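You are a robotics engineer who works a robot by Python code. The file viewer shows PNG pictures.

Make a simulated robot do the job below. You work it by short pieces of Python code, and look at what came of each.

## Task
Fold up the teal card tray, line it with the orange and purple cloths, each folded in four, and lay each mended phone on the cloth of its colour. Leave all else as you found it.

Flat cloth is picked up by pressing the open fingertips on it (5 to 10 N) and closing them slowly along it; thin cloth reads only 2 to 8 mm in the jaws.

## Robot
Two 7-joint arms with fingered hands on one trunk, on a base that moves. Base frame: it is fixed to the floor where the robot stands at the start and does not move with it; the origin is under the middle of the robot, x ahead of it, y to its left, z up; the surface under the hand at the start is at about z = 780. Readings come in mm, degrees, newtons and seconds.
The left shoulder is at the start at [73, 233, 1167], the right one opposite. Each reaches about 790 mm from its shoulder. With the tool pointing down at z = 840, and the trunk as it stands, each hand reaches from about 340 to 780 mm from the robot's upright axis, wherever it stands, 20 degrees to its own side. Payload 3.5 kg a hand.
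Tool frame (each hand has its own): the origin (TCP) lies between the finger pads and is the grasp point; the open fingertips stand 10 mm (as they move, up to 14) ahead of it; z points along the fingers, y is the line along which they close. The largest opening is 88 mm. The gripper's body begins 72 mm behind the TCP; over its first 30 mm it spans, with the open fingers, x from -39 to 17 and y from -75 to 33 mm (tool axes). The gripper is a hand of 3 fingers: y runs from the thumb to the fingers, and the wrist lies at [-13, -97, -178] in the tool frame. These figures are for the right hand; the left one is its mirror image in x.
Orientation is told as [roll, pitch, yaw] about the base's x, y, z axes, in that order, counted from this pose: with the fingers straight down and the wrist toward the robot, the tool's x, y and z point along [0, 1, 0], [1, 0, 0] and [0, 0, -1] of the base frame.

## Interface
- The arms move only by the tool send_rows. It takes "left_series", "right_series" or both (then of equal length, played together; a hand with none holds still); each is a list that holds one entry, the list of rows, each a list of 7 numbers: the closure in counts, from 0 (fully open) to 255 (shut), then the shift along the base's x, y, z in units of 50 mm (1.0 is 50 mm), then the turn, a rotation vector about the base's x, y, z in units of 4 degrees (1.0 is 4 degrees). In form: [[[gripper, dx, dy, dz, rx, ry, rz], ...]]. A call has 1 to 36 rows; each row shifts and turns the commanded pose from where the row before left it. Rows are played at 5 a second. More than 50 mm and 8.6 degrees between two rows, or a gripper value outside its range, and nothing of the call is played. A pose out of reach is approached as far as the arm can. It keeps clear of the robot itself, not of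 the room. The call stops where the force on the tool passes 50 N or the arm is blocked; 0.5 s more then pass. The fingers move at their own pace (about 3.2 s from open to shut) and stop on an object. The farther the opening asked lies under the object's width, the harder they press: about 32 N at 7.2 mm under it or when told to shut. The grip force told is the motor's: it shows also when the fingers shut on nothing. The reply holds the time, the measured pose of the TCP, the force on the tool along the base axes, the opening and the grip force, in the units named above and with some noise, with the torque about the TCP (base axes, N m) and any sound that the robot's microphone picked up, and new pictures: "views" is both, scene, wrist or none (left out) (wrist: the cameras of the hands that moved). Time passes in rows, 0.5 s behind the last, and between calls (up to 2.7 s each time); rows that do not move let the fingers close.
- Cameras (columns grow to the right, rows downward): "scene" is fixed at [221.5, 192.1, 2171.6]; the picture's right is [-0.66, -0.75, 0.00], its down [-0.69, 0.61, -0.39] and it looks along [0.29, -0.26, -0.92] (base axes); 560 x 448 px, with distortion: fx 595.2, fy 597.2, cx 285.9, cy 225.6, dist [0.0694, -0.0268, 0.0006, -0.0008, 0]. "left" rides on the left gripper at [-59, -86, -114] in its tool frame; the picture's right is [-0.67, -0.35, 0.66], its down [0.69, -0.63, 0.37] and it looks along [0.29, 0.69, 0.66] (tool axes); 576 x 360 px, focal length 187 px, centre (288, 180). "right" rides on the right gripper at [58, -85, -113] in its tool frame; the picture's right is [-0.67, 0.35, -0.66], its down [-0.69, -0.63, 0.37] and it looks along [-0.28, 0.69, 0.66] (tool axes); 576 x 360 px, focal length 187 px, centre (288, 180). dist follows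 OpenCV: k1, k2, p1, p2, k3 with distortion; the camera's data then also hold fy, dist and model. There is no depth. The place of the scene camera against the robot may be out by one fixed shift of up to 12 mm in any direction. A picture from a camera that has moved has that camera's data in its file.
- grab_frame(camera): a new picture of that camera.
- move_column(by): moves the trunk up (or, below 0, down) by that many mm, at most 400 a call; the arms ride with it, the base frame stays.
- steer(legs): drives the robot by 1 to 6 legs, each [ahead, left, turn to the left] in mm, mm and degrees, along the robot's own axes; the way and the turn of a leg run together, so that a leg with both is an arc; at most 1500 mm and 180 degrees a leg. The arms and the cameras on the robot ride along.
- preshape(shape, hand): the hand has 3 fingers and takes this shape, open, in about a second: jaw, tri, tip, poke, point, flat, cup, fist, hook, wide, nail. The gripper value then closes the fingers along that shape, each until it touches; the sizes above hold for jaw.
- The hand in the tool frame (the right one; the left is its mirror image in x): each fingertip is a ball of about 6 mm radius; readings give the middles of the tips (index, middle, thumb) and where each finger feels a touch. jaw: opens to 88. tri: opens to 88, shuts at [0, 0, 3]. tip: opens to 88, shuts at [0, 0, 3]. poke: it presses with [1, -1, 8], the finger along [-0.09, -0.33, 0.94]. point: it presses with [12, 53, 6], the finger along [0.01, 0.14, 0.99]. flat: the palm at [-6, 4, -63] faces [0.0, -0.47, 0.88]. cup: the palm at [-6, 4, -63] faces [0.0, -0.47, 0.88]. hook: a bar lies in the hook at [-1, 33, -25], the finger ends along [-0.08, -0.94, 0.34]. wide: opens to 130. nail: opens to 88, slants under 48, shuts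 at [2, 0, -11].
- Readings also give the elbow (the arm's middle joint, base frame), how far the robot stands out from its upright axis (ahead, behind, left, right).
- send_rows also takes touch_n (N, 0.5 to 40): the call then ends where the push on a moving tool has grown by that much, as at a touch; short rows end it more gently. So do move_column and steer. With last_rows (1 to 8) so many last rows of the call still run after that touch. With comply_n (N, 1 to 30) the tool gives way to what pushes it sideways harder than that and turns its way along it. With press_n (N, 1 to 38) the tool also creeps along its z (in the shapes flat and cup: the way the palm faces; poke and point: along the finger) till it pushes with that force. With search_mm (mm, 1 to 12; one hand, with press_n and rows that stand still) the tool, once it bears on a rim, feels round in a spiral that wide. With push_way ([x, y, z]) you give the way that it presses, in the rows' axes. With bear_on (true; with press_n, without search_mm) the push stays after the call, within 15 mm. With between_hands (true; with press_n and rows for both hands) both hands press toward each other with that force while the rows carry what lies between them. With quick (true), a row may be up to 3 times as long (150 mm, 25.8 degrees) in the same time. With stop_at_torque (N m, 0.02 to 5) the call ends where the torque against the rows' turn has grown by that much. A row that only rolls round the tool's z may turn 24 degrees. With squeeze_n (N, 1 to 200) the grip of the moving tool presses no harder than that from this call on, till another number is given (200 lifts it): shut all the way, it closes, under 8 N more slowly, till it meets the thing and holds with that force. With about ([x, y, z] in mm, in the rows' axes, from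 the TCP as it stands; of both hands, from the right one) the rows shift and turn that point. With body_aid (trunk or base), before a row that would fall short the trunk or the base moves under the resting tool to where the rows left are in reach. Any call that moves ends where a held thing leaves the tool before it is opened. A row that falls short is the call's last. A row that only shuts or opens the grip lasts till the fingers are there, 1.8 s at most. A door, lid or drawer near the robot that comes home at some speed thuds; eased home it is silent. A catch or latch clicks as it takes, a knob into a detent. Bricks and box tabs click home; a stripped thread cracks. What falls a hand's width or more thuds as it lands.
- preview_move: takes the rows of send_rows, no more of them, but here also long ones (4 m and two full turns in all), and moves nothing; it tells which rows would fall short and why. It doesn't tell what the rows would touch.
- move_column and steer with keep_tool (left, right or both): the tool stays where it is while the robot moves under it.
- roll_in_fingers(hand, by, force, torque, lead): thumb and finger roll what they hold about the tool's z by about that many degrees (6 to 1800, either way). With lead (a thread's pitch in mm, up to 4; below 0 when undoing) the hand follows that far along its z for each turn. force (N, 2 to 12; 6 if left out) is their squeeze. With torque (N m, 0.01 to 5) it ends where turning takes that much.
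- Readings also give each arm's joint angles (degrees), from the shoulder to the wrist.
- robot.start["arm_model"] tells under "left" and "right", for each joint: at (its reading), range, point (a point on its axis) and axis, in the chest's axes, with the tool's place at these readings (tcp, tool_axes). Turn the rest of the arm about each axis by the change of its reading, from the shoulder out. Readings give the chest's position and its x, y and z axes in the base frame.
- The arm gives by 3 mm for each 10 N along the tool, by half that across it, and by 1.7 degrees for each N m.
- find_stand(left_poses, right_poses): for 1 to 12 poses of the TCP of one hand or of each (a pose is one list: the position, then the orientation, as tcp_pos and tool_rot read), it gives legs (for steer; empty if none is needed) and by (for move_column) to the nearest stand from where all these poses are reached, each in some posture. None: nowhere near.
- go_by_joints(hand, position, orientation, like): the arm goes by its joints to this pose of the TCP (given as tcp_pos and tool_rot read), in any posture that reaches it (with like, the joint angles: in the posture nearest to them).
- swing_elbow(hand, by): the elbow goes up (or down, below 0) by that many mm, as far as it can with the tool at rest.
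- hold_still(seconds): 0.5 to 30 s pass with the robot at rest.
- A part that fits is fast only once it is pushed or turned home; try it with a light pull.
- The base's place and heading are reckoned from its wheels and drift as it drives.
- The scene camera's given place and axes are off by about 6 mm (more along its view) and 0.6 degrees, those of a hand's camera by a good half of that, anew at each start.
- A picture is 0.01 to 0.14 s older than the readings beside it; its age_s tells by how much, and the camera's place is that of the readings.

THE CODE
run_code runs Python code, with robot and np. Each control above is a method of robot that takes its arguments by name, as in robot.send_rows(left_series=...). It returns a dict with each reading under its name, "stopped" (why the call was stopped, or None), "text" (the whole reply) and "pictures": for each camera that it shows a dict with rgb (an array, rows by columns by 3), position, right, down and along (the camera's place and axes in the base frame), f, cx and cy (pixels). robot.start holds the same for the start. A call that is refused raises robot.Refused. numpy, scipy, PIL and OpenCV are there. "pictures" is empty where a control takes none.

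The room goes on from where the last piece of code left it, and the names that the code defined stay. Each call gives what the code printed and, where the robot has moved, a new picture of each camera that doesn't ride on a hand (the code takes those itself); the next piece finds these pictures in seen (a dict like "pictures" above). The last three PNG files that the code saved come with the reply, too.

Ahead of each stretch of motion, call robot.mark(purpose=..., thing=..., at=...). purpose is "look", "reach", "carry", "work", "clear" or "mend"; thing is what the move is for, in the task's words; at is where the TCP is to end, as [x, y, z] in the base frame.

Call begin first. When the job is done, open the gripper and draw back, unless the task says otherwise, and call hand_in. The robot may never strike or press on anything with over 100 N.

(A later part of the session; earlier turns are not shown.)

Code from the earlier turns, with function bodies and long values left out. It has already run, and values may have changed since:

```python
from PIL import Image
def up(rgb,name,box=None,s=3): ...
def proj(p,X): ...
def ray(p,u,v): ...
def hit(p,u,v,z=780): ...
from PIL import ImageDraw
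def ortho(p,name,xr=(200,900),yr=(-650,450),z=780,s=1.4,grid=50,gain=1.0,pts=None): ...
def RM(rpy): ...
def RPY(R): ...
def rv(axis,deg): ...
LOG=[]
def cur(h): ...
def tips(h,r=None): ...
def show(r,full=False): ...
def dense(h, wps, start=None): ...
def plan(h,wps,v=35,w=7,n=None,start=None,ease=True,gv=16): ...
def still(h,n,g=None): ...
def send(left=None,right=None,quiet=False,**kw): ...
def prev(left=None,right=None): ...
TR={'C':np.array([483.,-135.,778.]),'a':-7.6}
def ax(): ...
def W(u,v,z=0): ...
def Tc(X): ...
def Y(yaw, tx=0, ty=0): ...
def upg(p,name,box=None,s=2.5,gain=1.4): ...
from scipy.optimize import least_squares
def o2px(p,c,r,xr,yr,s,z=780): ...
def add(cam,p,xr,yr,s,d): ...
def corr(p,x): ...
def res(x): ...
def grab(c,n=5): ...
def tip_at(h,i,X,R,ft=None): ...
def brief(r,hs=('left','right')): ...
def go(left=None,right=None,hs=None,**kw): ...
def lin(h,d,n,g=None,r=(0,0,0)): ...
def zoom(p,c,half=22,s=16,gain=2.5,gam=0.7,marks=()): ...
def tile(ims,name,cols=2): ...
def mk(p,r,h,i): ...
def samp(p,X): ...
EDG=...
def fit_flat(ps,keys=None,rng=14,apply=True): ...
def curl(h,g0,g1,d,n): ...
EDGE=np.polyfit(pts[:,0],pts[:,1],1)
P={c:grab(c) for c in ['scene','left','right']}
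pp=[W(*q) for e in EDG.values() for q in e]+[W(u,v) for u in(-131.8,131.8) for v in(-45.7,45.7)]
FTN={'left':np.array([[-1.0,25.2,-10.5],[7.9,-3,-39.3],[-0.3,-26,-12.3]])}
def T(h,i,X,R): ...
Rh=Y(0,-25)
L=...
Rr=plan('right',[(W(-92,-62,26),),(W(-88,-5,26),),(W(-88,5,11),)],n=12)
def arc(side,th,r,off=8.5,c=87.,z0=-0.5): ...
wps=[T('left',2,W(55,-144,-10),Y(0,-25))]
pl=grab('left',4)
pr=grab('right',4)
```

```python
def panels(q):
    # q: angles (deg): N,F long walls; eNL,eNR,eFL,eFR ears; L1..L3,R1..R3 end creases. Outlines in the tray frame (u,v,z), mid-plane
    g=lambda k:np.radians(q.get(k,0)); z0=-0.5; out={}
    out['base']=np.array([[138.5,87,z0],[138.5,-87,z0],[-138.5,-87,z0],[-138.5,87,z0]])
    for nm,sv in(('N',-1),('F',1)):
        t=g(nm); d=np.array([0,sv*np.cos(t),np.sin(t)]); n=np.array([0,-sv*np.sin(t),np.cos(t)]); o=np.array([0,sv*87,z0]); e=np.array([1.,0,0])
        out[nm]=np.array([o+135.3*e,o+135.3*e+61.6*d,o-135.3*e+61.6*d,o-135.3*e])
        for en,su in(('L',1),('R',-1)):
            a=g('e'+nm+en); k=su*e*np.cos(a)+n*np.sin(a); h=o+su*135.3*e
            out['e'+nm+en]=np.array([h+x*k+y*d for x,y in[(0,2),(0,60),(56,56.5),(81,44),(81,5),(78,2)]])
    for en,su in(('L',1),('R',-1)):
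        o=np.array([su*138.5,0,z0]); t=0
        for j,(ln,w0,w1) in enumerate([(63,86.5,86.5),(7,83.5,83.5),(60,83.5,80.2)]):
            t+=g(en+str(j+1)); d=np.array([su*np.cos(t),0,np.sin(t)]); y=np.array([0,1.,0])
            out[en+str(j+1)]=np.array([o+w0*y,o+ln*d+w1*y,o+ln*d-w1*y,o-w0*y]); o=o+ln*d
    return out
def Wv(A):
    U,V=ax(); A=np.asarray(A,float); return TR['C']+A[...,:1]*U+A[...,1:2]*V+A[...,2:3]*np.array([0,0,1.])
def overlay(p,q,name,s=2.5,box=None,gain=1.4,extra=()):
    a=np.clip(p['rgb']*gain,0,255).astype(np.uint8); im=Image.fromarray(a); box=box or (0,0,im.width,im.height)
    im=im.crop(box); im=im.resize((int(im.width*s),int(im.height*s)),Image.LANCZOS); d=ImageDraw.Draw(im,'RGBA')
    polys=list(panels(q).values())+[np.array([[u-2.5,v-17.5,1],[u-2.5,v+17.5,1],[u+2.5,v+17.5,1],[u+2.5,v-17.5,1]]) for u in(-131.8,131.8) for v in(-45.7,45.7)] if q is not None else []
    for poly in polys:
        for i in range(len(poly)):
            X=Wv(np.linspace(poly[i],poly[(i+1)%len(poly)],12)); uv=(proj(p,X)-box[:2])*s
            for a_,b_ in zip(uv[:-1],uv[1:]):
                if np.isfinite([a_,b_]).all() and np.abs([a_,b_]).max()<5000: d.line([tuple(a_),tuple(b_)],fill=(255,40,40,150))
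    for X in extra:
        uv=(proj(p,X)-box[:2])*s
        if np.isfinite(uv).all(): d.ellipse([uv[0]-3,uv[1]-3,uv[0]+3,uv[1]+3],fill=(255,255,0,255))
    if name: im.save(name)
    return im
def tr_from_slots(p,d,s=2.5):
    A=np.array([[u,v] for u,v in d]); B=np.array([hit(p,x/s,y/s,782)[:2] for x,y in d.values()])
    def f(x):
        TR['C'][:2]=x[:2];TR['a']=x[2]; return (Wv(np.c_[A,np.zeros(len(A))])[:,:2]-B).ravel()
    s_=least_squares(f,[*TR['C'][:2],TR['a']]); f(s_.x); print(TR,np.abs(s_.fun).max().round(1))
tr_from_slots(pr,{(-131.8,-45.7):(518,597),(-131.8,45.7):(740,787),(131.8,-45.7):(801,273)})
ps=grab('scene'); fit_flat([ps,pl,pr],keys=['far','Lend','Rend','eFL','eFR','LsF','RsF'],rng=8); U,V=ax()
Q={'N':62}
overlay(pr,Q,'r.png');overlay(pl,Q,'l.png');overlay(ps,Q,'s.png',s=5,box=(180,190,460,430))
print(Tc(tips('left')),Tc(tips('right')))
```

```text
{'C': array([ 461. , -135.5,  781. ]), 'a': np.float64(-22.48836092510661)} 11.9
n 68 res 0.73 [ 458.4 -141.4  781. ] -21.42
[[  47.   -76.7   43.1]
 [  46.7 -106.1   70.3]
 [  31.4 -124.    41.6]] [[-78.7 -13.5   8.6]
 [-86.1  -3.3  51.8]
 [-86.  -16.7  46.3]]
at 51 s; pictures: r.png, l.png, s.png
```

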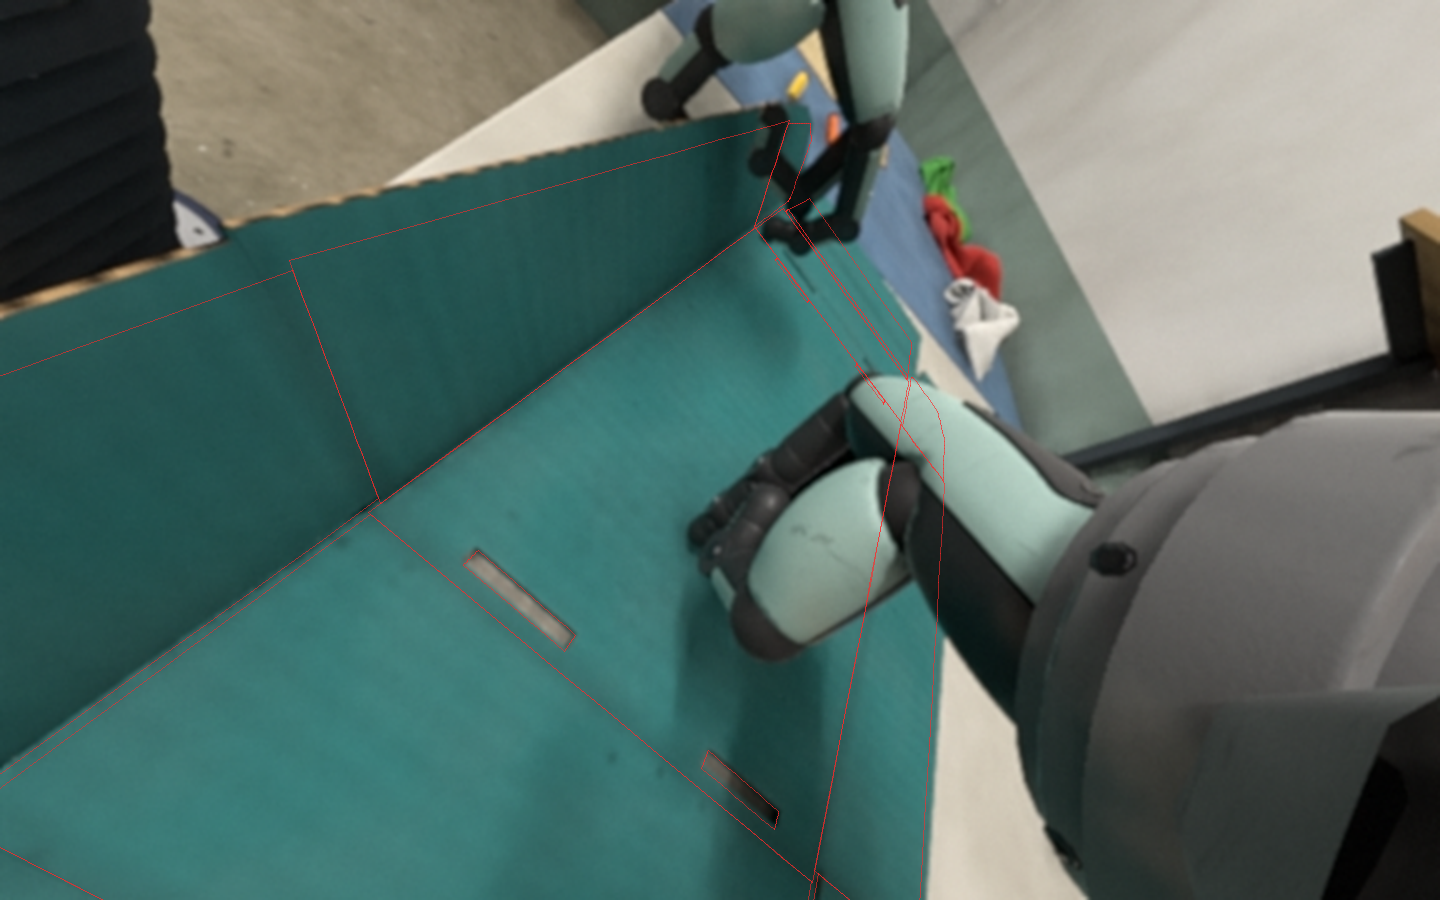

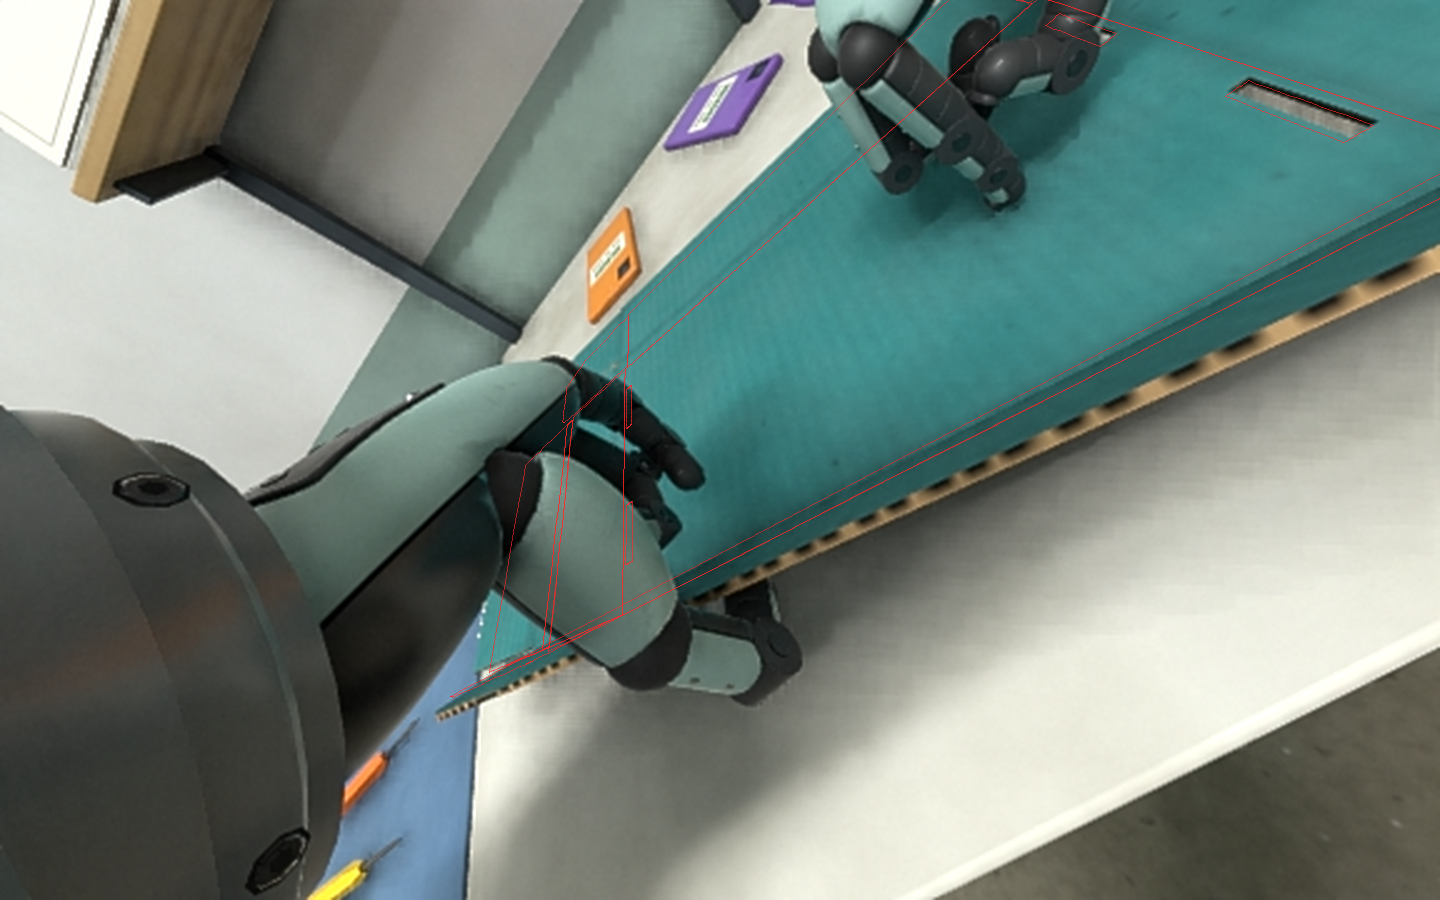

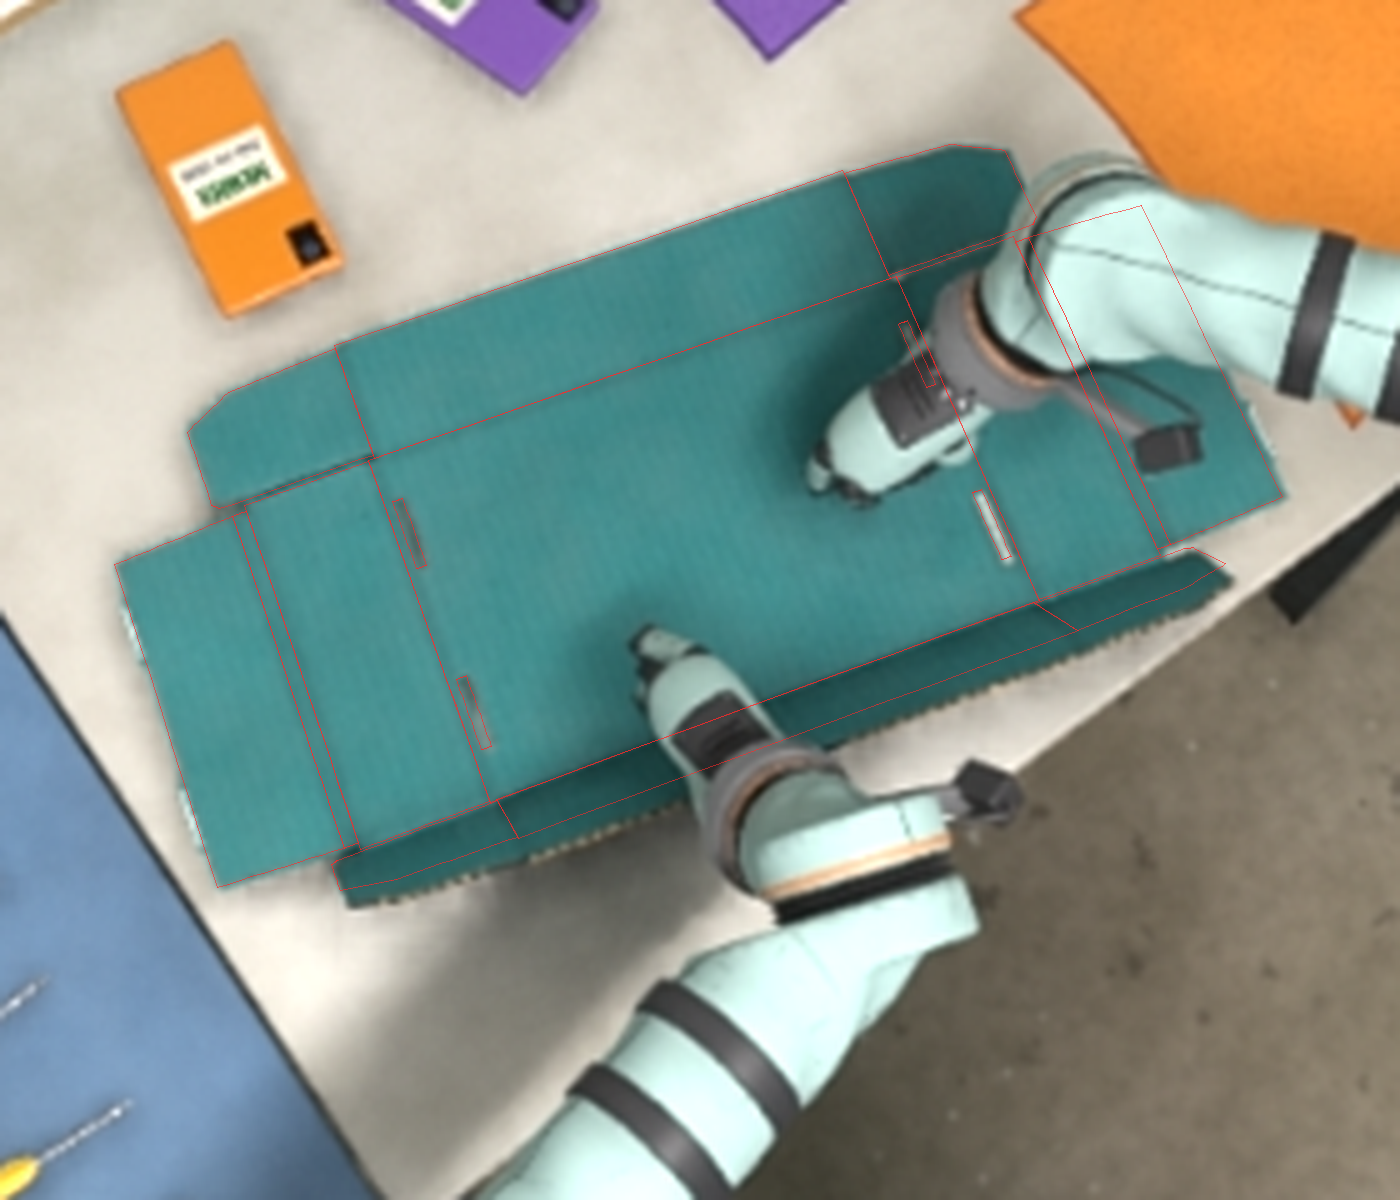

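```python
def spheres(h,p,R,shape='nail'):
    s=[(-11,-50,-92,28),(-11,5,-80,28),(-11,-22,-90,28),(-12,-62,-130,45),(-13,-97,-178,58),(58,-85,-113,16),(63,-97,-125,24),(30,-85,-140,15),(0,25,-62,20)]
    if shape=='poke': s+=[(1,0,2,7),(2,10,-20,9),(-10,25,-20,10),(5,22,-45,12),(10,-25,-40,14),(5,-25,-62,18)]
    elif shape=='nail': s+=[(0,25,-11,7),(0,47,-28,9),(0,42,-50,10),(-10,22,-22,9),(-9,-3,-39,7),(0,-26,-12,7),(0,-48,-22,9),(0,-40,-55,18)]
    elif shape=='open': s+=[(0,50,2,12),(0,53,-20,14),(0,45,-50,14),(0,-50,1,7),(0,-48,-22,9),(0,-40,-55,18)]
    elif shape=='shut': s+=[(0,0,3,12),(0,22,-20,16),(0,32,-48,16),(0,-20,-18,9),(0,-32,-52,18)]
    s=np.array(s,float)
    if h=='left': s[:,0]*=-1
    return np.asarray(p)+s[:,:3]@R.T,s[:,3]
def clear(Lp,Rp,ls='nail',rs='poke'):
    a,ra=spheres('left',*Lp[:2],ls); b,rb=spheres('right',*Rp[:2],rs)
    D=np.linalg.norm(a[:,None]-b[None],axis=2)-ra[:,None]-rb[None]; i=np.unravel_index(D.argmin(),D.shape); return round(D.min(),1),tuple(map(int,i))
for uR,vR,yw in[(-20,30,90),(-10,35,95),(0,40,100)]:
    Rp=(W(uR,vR,9),Y(yw))
    print(uR,vR,yw,[clear(T('left',2,W(38,*arc(-1,th,48)),Y(8,tl)),Rp) for th,tl in[(20,-20),(60,-14),(95,-8),(125,-3)]])
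Rr=plan('right',[(W(-75,-10,24),),(W(-15,28,24),Y(97)),(W(-10,32,11),)],n=9)
wps=[T('left',2,W(38,*arc(-1,th,rr)),Y(8,tl)) for th,rr,tl in[(35,51,-12),(15,53,-14),(35,51,-14),(55,49,-13),(75,48,-12),(95,48,-8),(110,48,-5),(125,48,-3)]]
prev(plan('left',wps,v=11,w=4),Rr)
```

```text
-20 30 90 [(np.float64(84.2), (10, 8)), (np.float64(63.4), (10, 8)), (np.float64(38.5), (10, 8)), (np.float64(21.7), (10, 8))]
-10 35 95 [(np.float64(83.5), (10, 8)), (np.float64(61.9), (10, 8)), (np.float64(35.0), (10, 8)), (np.float64(15.2), (10, 8))]
0 40 100 [(np.float64(83.9), (10, 8)), (np.float64(61.7), (10, 8)), (np.float64(33.2), (10, 8)), (np.float64(10.6), (10, 8))]
every row is in reach
left fingertips at the last pose, as now bent (base frame): [[460.0, -94.0, 828.0], [433.0, -80.0, 856.0], [411.0, -85.0, 827.0]]
right fingertips at the last pose, as now bent (base frame): [[483.0, -159.0, 782.0], [490.0, -167.0, 825.0], [477.0, -164.0, 820.0]]
at 51 s; pictures: scene
```

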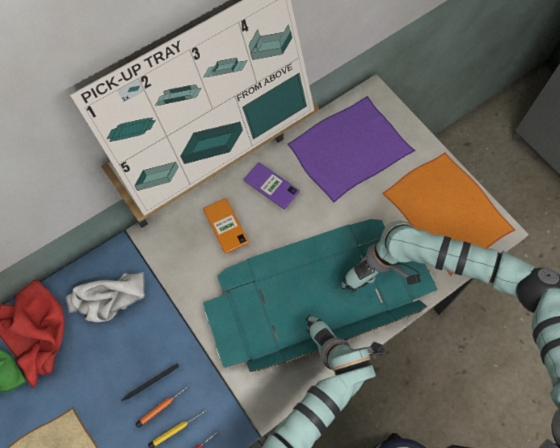

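```python
Rp=(W(-28,15,9),Y(94))
print([clear(T('left',2,W(40,*arc(-1,th,48)),Y(4,tl)),Rp) for th,tl in[(95,-8),(125,-3),(135,-3)]])
L=plan('left',[T('left',2,W(36,*arc(-1,35,51)),Y(10,-8)),T('left',2,W(40,*arc(-1,17,51)),Y(6,-14))],n=7)
Rr=still('right',4)+plan('right',[(W(-74,-10,24),),(W(-32,13,24),Y(94)),(W(-28,15,11),)],n=8)
robot.mark(purpose='mend',thing='teal card tray (hold the base nearer the middle)',at=Rp[0].tolist())
r=go(L,Rr)
r=go(right=still('right',6),press_n=23,bear_on=True,push_way=[0,0,-1],hs=['left','right'])
def look(cs=('left','right','scene')):
    global pl,pr,ps
    if 'left' in cs: pl=grab('left',4)
    if 'right' in cs: pr=grab('right',4)
    if 'scene' in cs: ps=grab('scene',4)
look()
fit_flat([ps,pl,pr],keys=['far','Lend','Rend','eFL','eFR','LsF','RsF'],rng=12); U,V=ax()
Q={'N':30}
overlay(pr,Q,'r.png');overlay(pl,Q,'l.png')
print(Tc(tips('left')),Tc(tips('right')))
```

```text
[(np.float64(30.5), (10, 8)), (np.float64(20.6), (10, 8)), (np.float64(16.5), (8, 8))]
left t 54.7 tcp [  43.5 -110.2    3.2] rot [-0.1, -13.9, -15.3] F [0.6, 0.6, -0.5]  gap 38.9 gf 0.1 touch None tips [[44.8, -89.2, 19.9], [49.1, -123.0, 41.2], [39.5, -137.1, 8.9]] 
right t 54.7 tcp [-28.   13.4   9.9] rot [0.1, 0.1, 72.7] F [-0.7, 1.6, 11.2]  gap 0.0 gf 0.0 touch [[4.8, 0.4, 8.4], None, None] tips [[-31.3, 11.4, 9.7], [-31.1, 22.5, 48.9], [-31.3, 9.1, 43.4]] 
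left t 56.4 tcp [  43.2 -111.3    3.7] rot [-0.1, -14.0, -15.3] F [0.4, 0.6, -0.5] [0.58, 0.63, -0.53] gap 38.9 gf 0.1 touch None tips [[44.5, -90.3, 20.5], [48.8, -124.1, 41.7], [39.2, -138.2, 9.4]] 
right t 56.4 tcp [-27.7  13.4   9.9] rot [0.0, 0.0, 72.8] F [-1.6, -0.7, 25.1] [-0.25, 1.13, 21.32] gap 0.0 gf 0.1 touch [[5.3, -0.5, 8.8], None, None] tips [[-31.0, 11.4, 9.7], [-30.9, 22.5, 48.9], [-31.0, 9.1, 43.4]] 23
n 104 res 0.99 [ 457.6 -141.   781. ] -21.31
[[  44.6  -89.3   20.5]
 [  48.9 -123.    41.7]
 [  39.4 -137.1    9.4]] [[-31.1  12.3   9.7]
 [-31.   23.4  48.9]
 [-31.1  10.   43.4]]
at 56 s; pictures: scene, r.png, l.png
```

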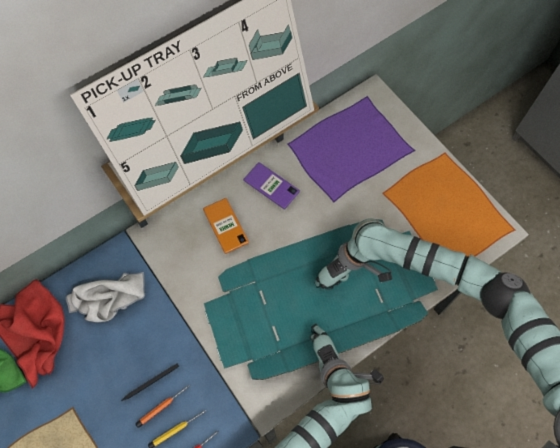

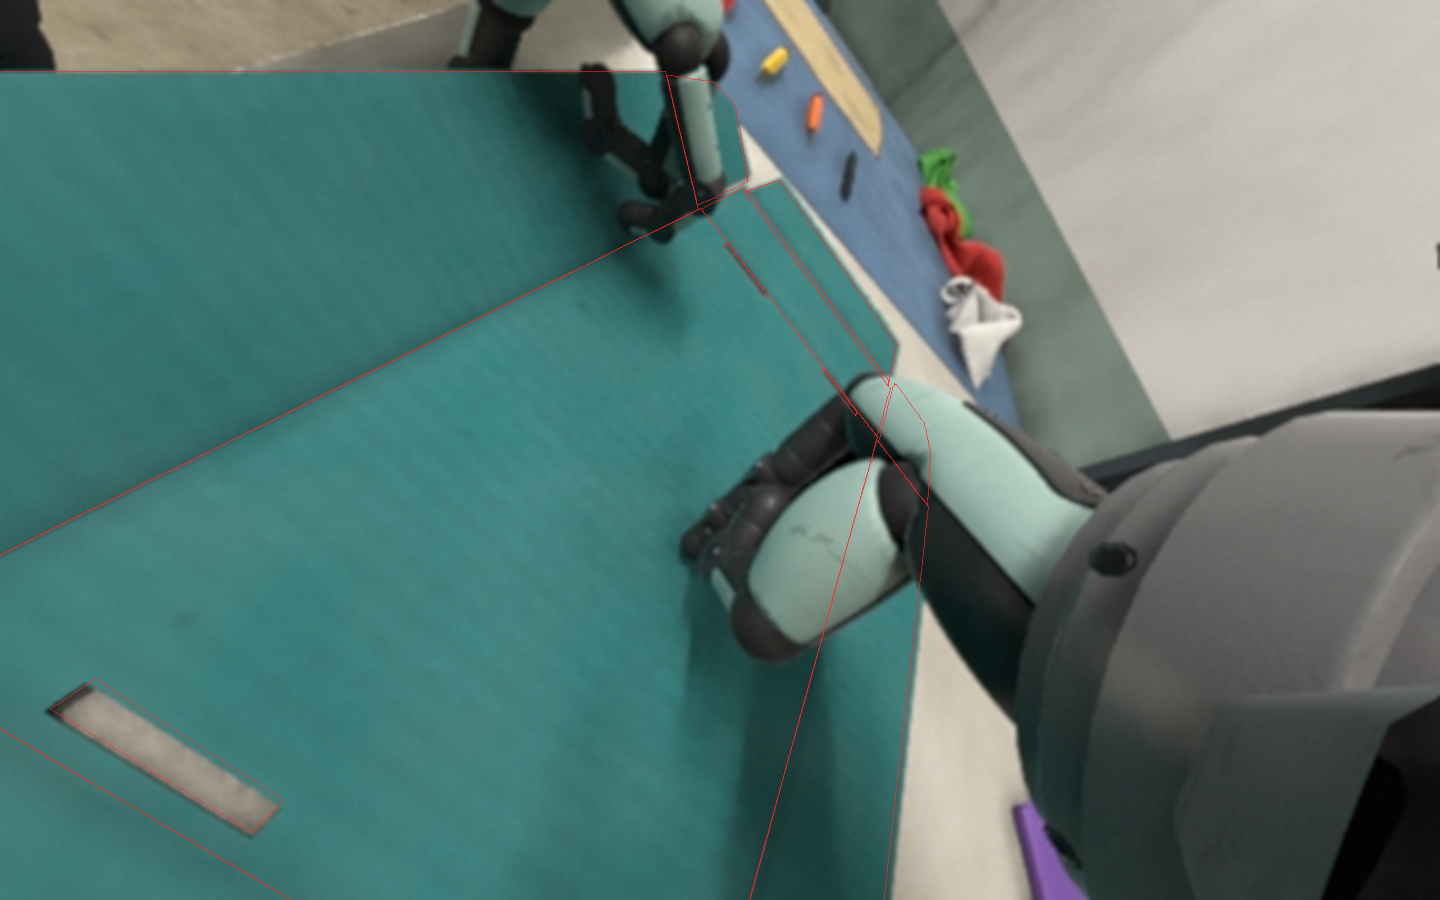

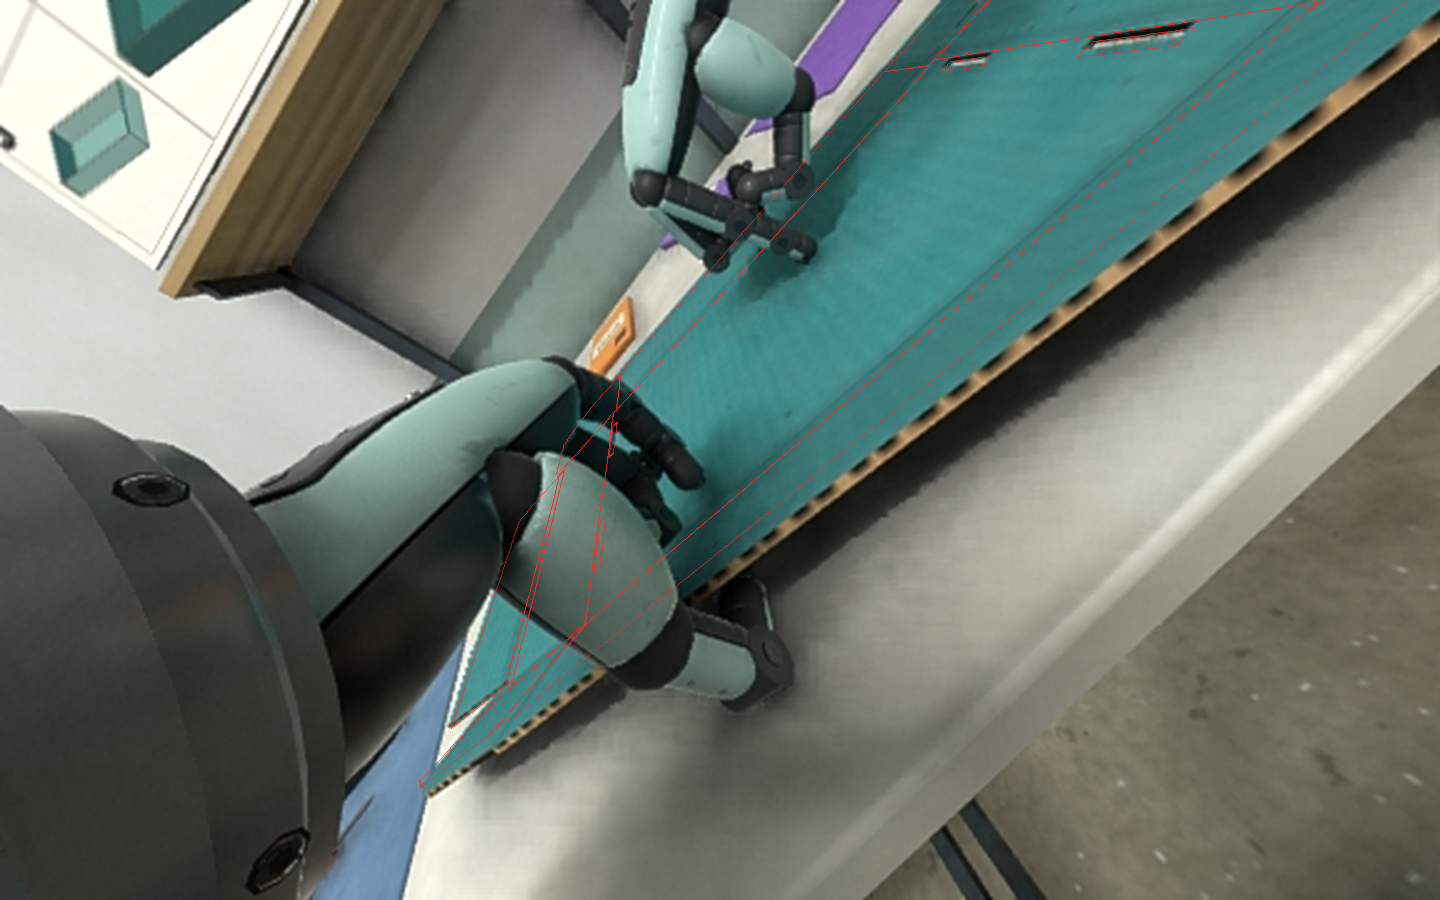

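```python
wps=[T('left',2,W(39,*arc(-1,th,rr)),Y(4,tl)) for th,rr,tl in[(35,51,-14),(55,50,-13),(75,49,-11),(95,49,-8),(110,49,-5),(124,49,-3)]]
robot.mark(purpose='work',thing='teal card tray (near long wall)',at=wps[-1][0].tolist())
r=go(plan('left',wps,v=11,w=4),hs=['left','right'])
look()
fit_flat([ps,pl,pr],keys=['far','Lend','Rend','eFL','eFR','LsF','RsF'],rng=12); U,V=ax()
Q={'N':120}
overlay(pr,Q,'r.png');overlay(pl,Q,'l.png')
print(Tc(tips('left')),Tc(tips('right')))
```

```text
left t 59.1 tcp [ 40.4 -41.2  35. ] rot [0.4, -3.2, -17.4] F [-6.2, 4.7, 1.7]  gap 38.9 gf 0.0 touch [None, None, [1.2, -20.0, -4.3]] tips [[41.0, -17.5, 47.5], [46.6, -46.5, 74.6], [36.9, -66.7, 45.9]] 
right t 59.1 tcp [-29.6  14.5  10.8] rot [0.0, 0.0, 72.8] F [-2.1, -4.6, 22.8]  gap 0.0 gf 0.1 touch [[3.7, 2.5, 9.5], None, None] tips [[-30.1, 12.6, 8.7], [-32.7, 23.5, 49.8], [-32.9, 10.1, 44.3]] 23
n 95 res 0.78 [ 457.8 -141.3  781. ] -21.48
[[ 41.1 -18.   47.5]
 [ 46.7 -47.   74.6]
 [ 36.9 -67.2  45.9]] [[-29.9  12.3   8.7]
 [-32.5  23.3  49.8]
 [-32.7   9.8  44.3]]
at 59 s; pictures: scene, r.png, l.png
```

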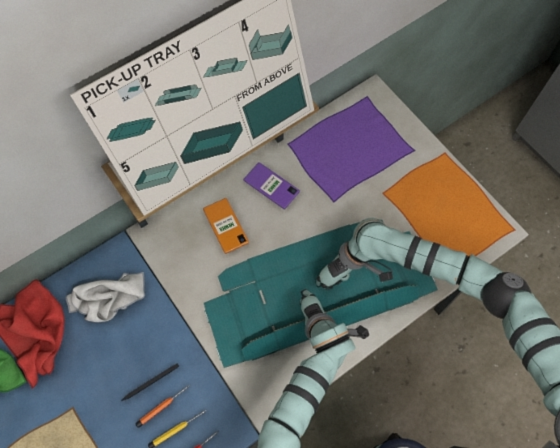

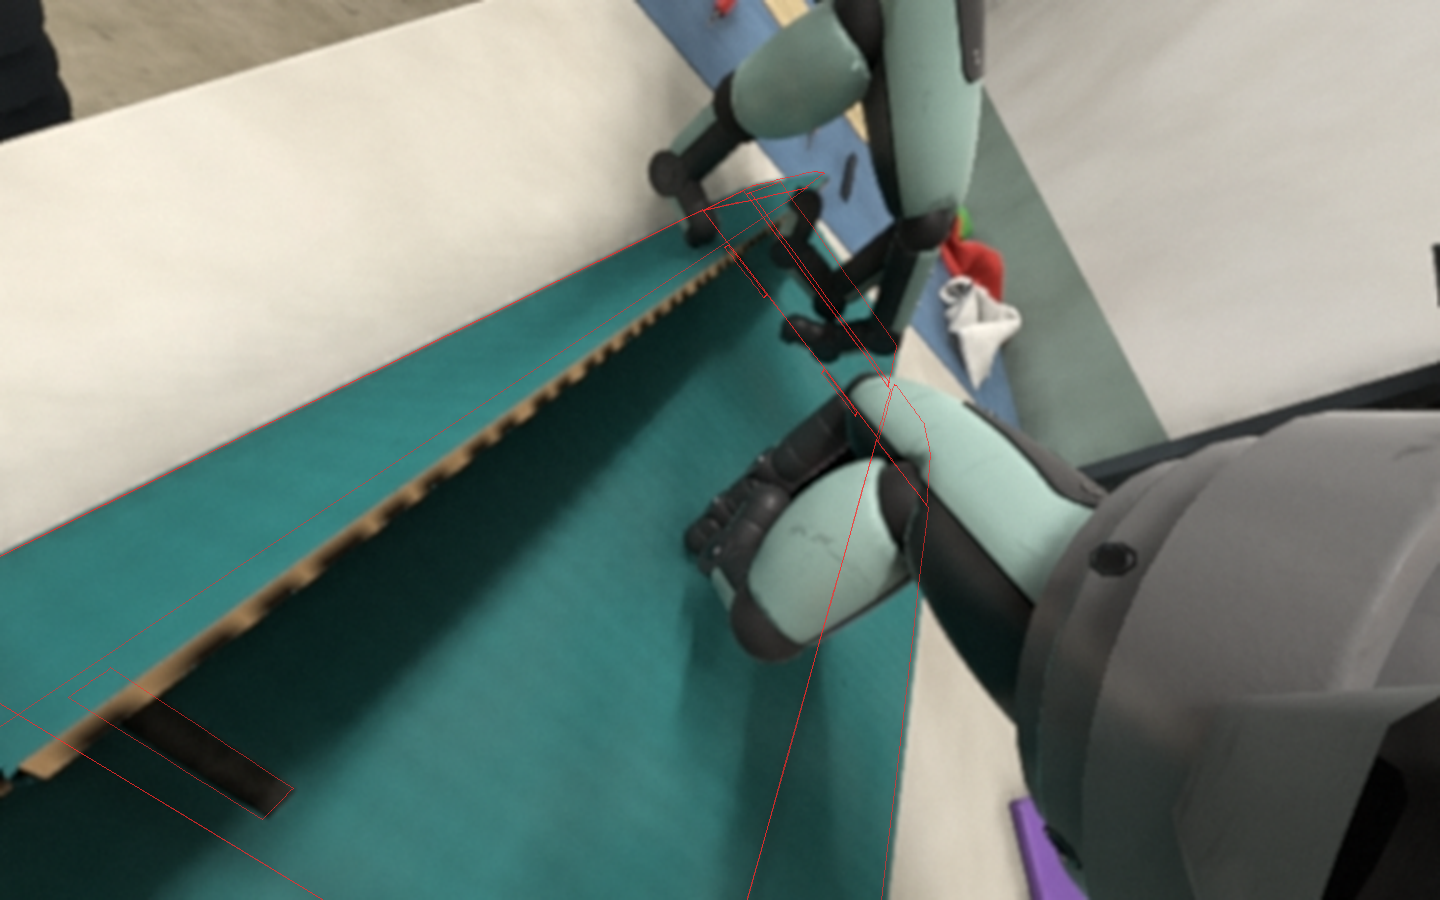

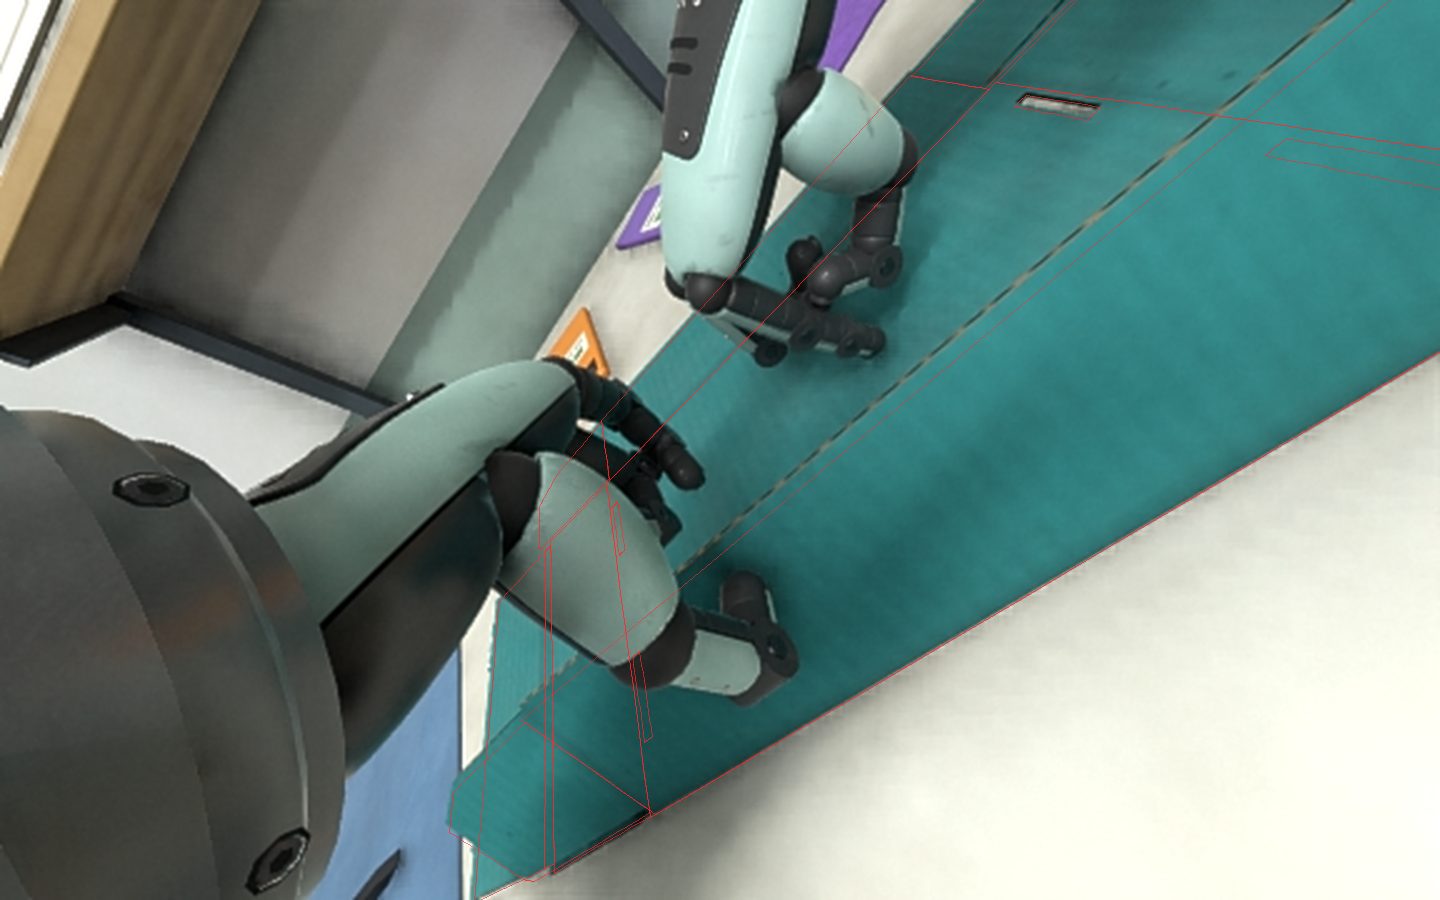

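```python
tg=W(15,-87,58)
robot.mark(purpose='clear',thing='teal card tray (near long wall)',at=tg.tolist())
r=go(plan('left',[(W(38,-65,44),Y(3,-2),125),(W(25,-87,54),Y(0,0),90),(tg,Y(0,0),70)],v=12))
look()
def wall_angle(p,name,px,s=2.5):
    # angle of a long wall from a picked pixel on its free edge
    sv=-1 if name=='N' else 1
    def f(x):
        t=np.radians(x[0]); return proj(p,W(x[1],sv*(87+61.6*np.cos(t)),-0.5+61.6*np.sin(t)))-np.array(px)/s
    s_=least_squares(f,[90,-50]); return s_.x.round(1)
Q={'N':95}
overlay(pr,Q,'r.png');overlay(pl,Q,'l.png')
```

```text
left t 62.1 tcp [ 16.1 -85.1  56.2] rot [0.0, 0.3, -21.3] F [-0.3, 1.9, 1.3]  gap 63.8 gf 0.0 touch None tips [[16.5, -47.2, 57.1], [22.9, -87.5, 96.0], [16.0, -123.1, 58.3]]
at 62 s; pictures: scene, r.png, l.png
```

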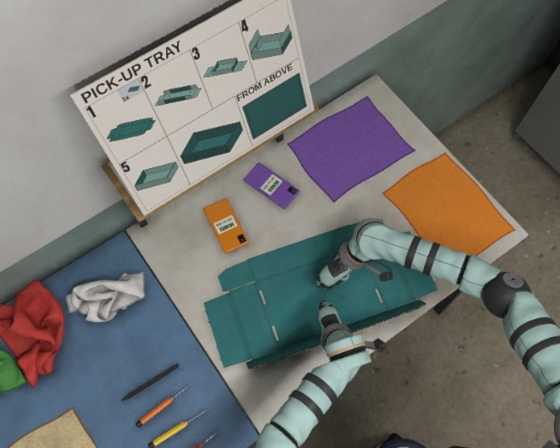

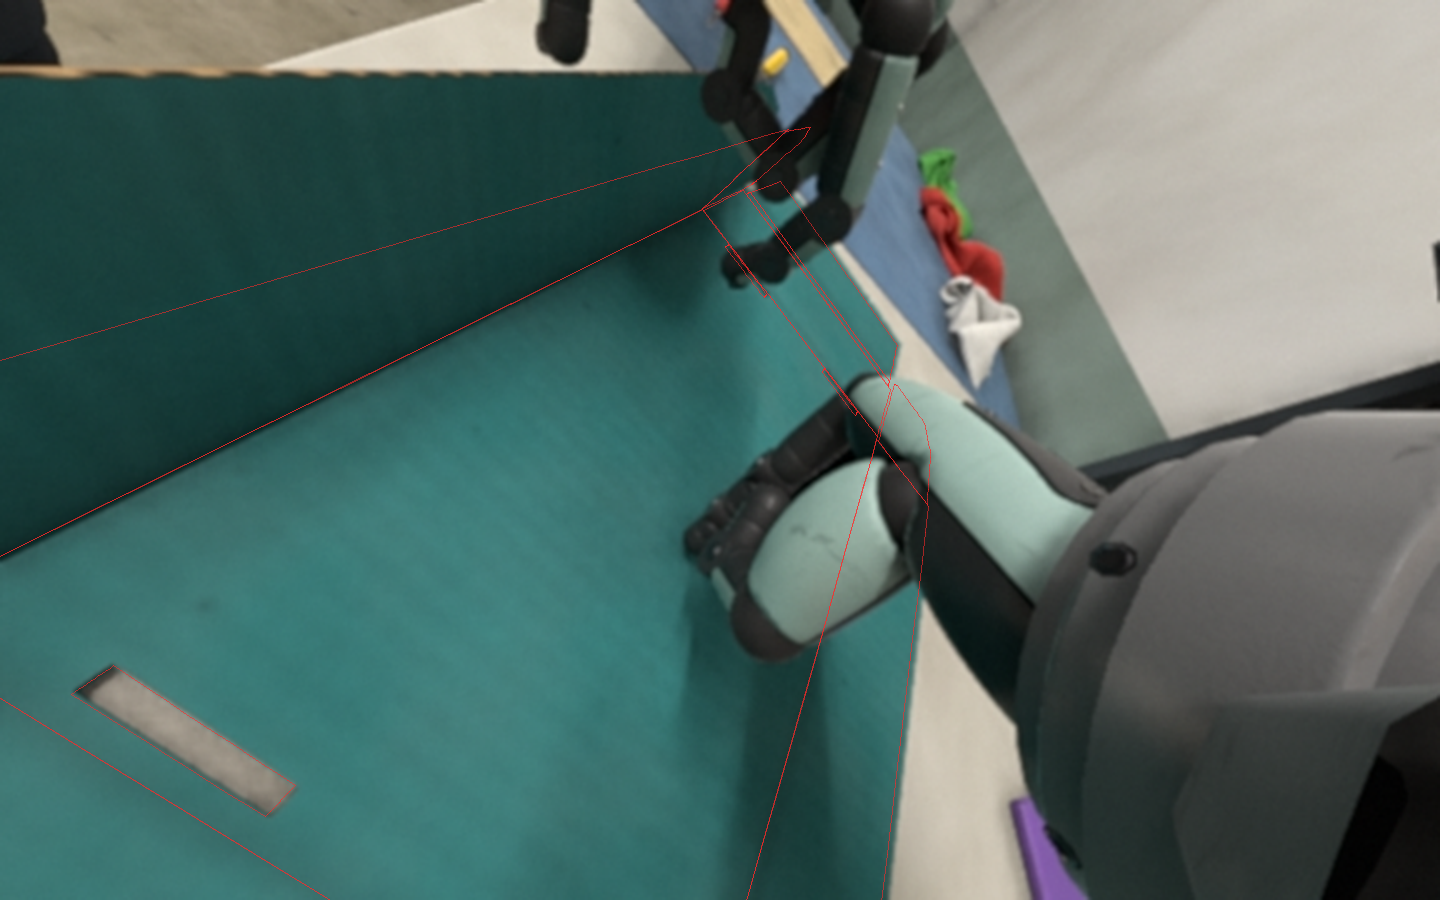

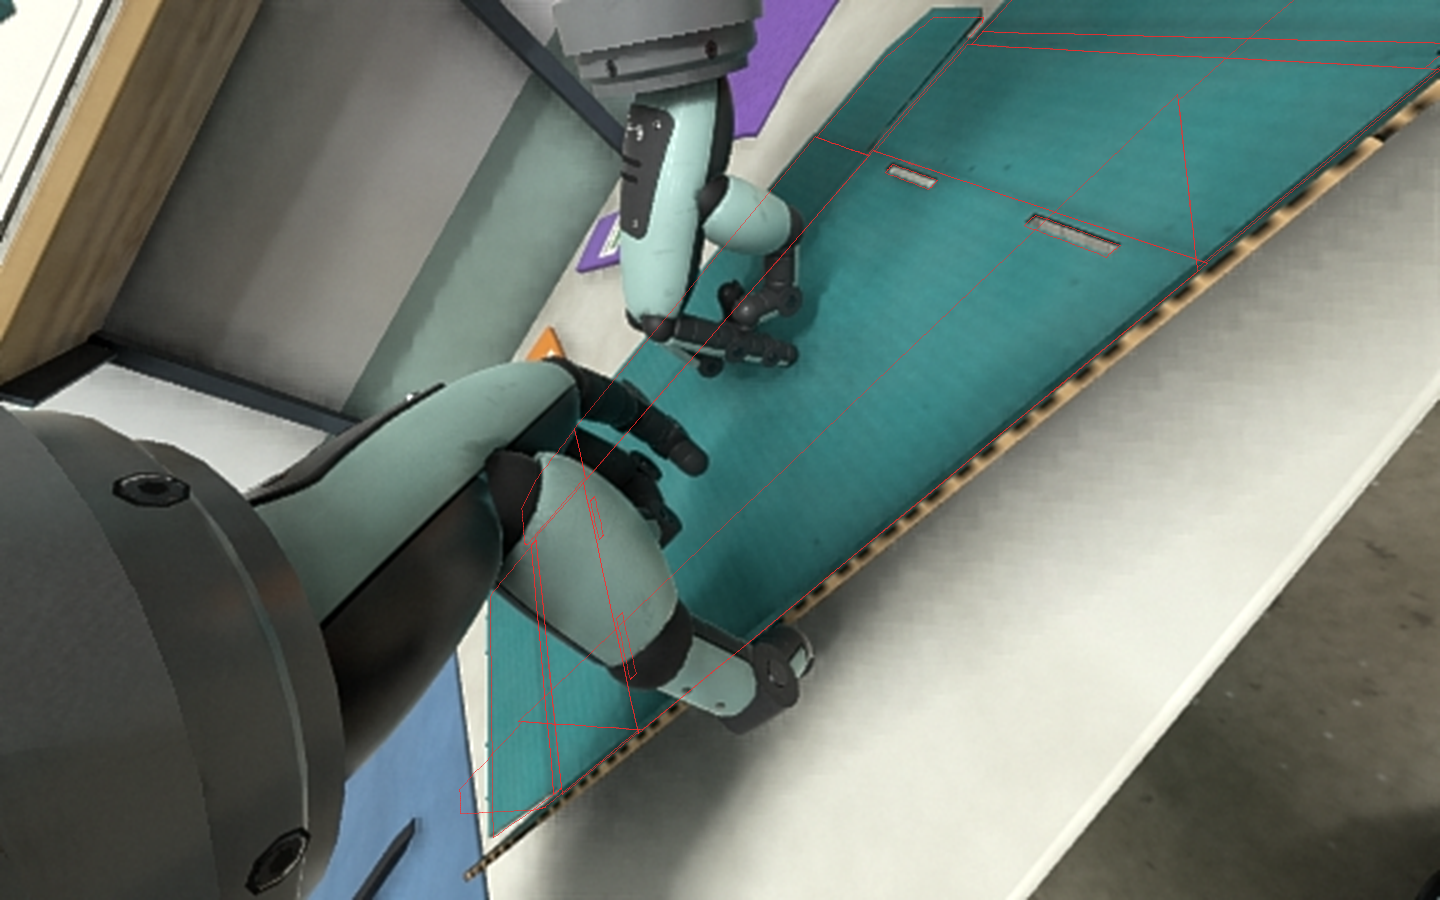

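```python
print(wall_angle(pr,'N',(200,73)),wall_angle(pl,'N',(1100,368)))
hist=[r for r in LOG if 'left_tcp_pos' in r]
```

```text
[ 57.6 -71.1] [ 62.1 -80.9]
at 62 s; pictures: none, as the robot has not moved
```

```python
wps=[(W(28,-106,52),Y(0,-2),110),(*T('left',2,W(42,-134,41),Y(0,-5)),145)]
for th,rr,tl in[(62,50,-6),(85,50,-6),(105,50,-5),(125,50,-4),(145,50,-4),(162,50,-4),(176,50,-4)]:
    wps.append(T('left',2,W(52,*arc(-1,th,rr)),Y(0,tl)))
print([clear(w,cur('right')) for w in wps[-3:]])
L=plan('left',wps,v=13,w=4); prev(L)
robot.mark(purpose='work',thing='teal card tray (near long wall)',at=wps[-1][0].tolist())
r=go(L,hs=['left','right'])
look()
Q={'N':170}
overlay(pr,Q,'r.png');overlay(pl,Q,'l.png')
```

```text
[(np.float64(21.4), (8, 8)), (np.float64(17.7), (8, 8)), (np.float64(17.9), (8, 8))]
every row is in reach
left fingertips at the last pose, as now bent (base frame): [[502.0, -103.0, 786.0], [464.0, -80.0, 822.0], [432.0, -75.0, 782.0]]
left t 65.8 tcp [ 52.1 -18.5  20.6] rot [-0.1, -3.6, -21.6] F [-20.4, 16.3, 43.0]  gap 38.2 gf 0.1 touch [None, None, [4.5, -19.2, -7.5]] tips [[51.3, 5.4, 33.8], [59.0, -23.5, 60.1], [54.2, -43.5, 31.3]] 
right t 65.8 tcp [-28.7  10.4  12.4] rot [-0.7, -0.4, 72.5] F [3.7, -5.5, 23.4]  gap 0.0 gf 0.1 touch [[3.1, 13.4, 10.3], None, None] tips [[-19.6, 9.6, 7.1], [-32.2, 19.0, 51.5], [-32.2, 5.6, 45.8]] 23
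at 66 s; pictures: scene, r.png, l.png
```

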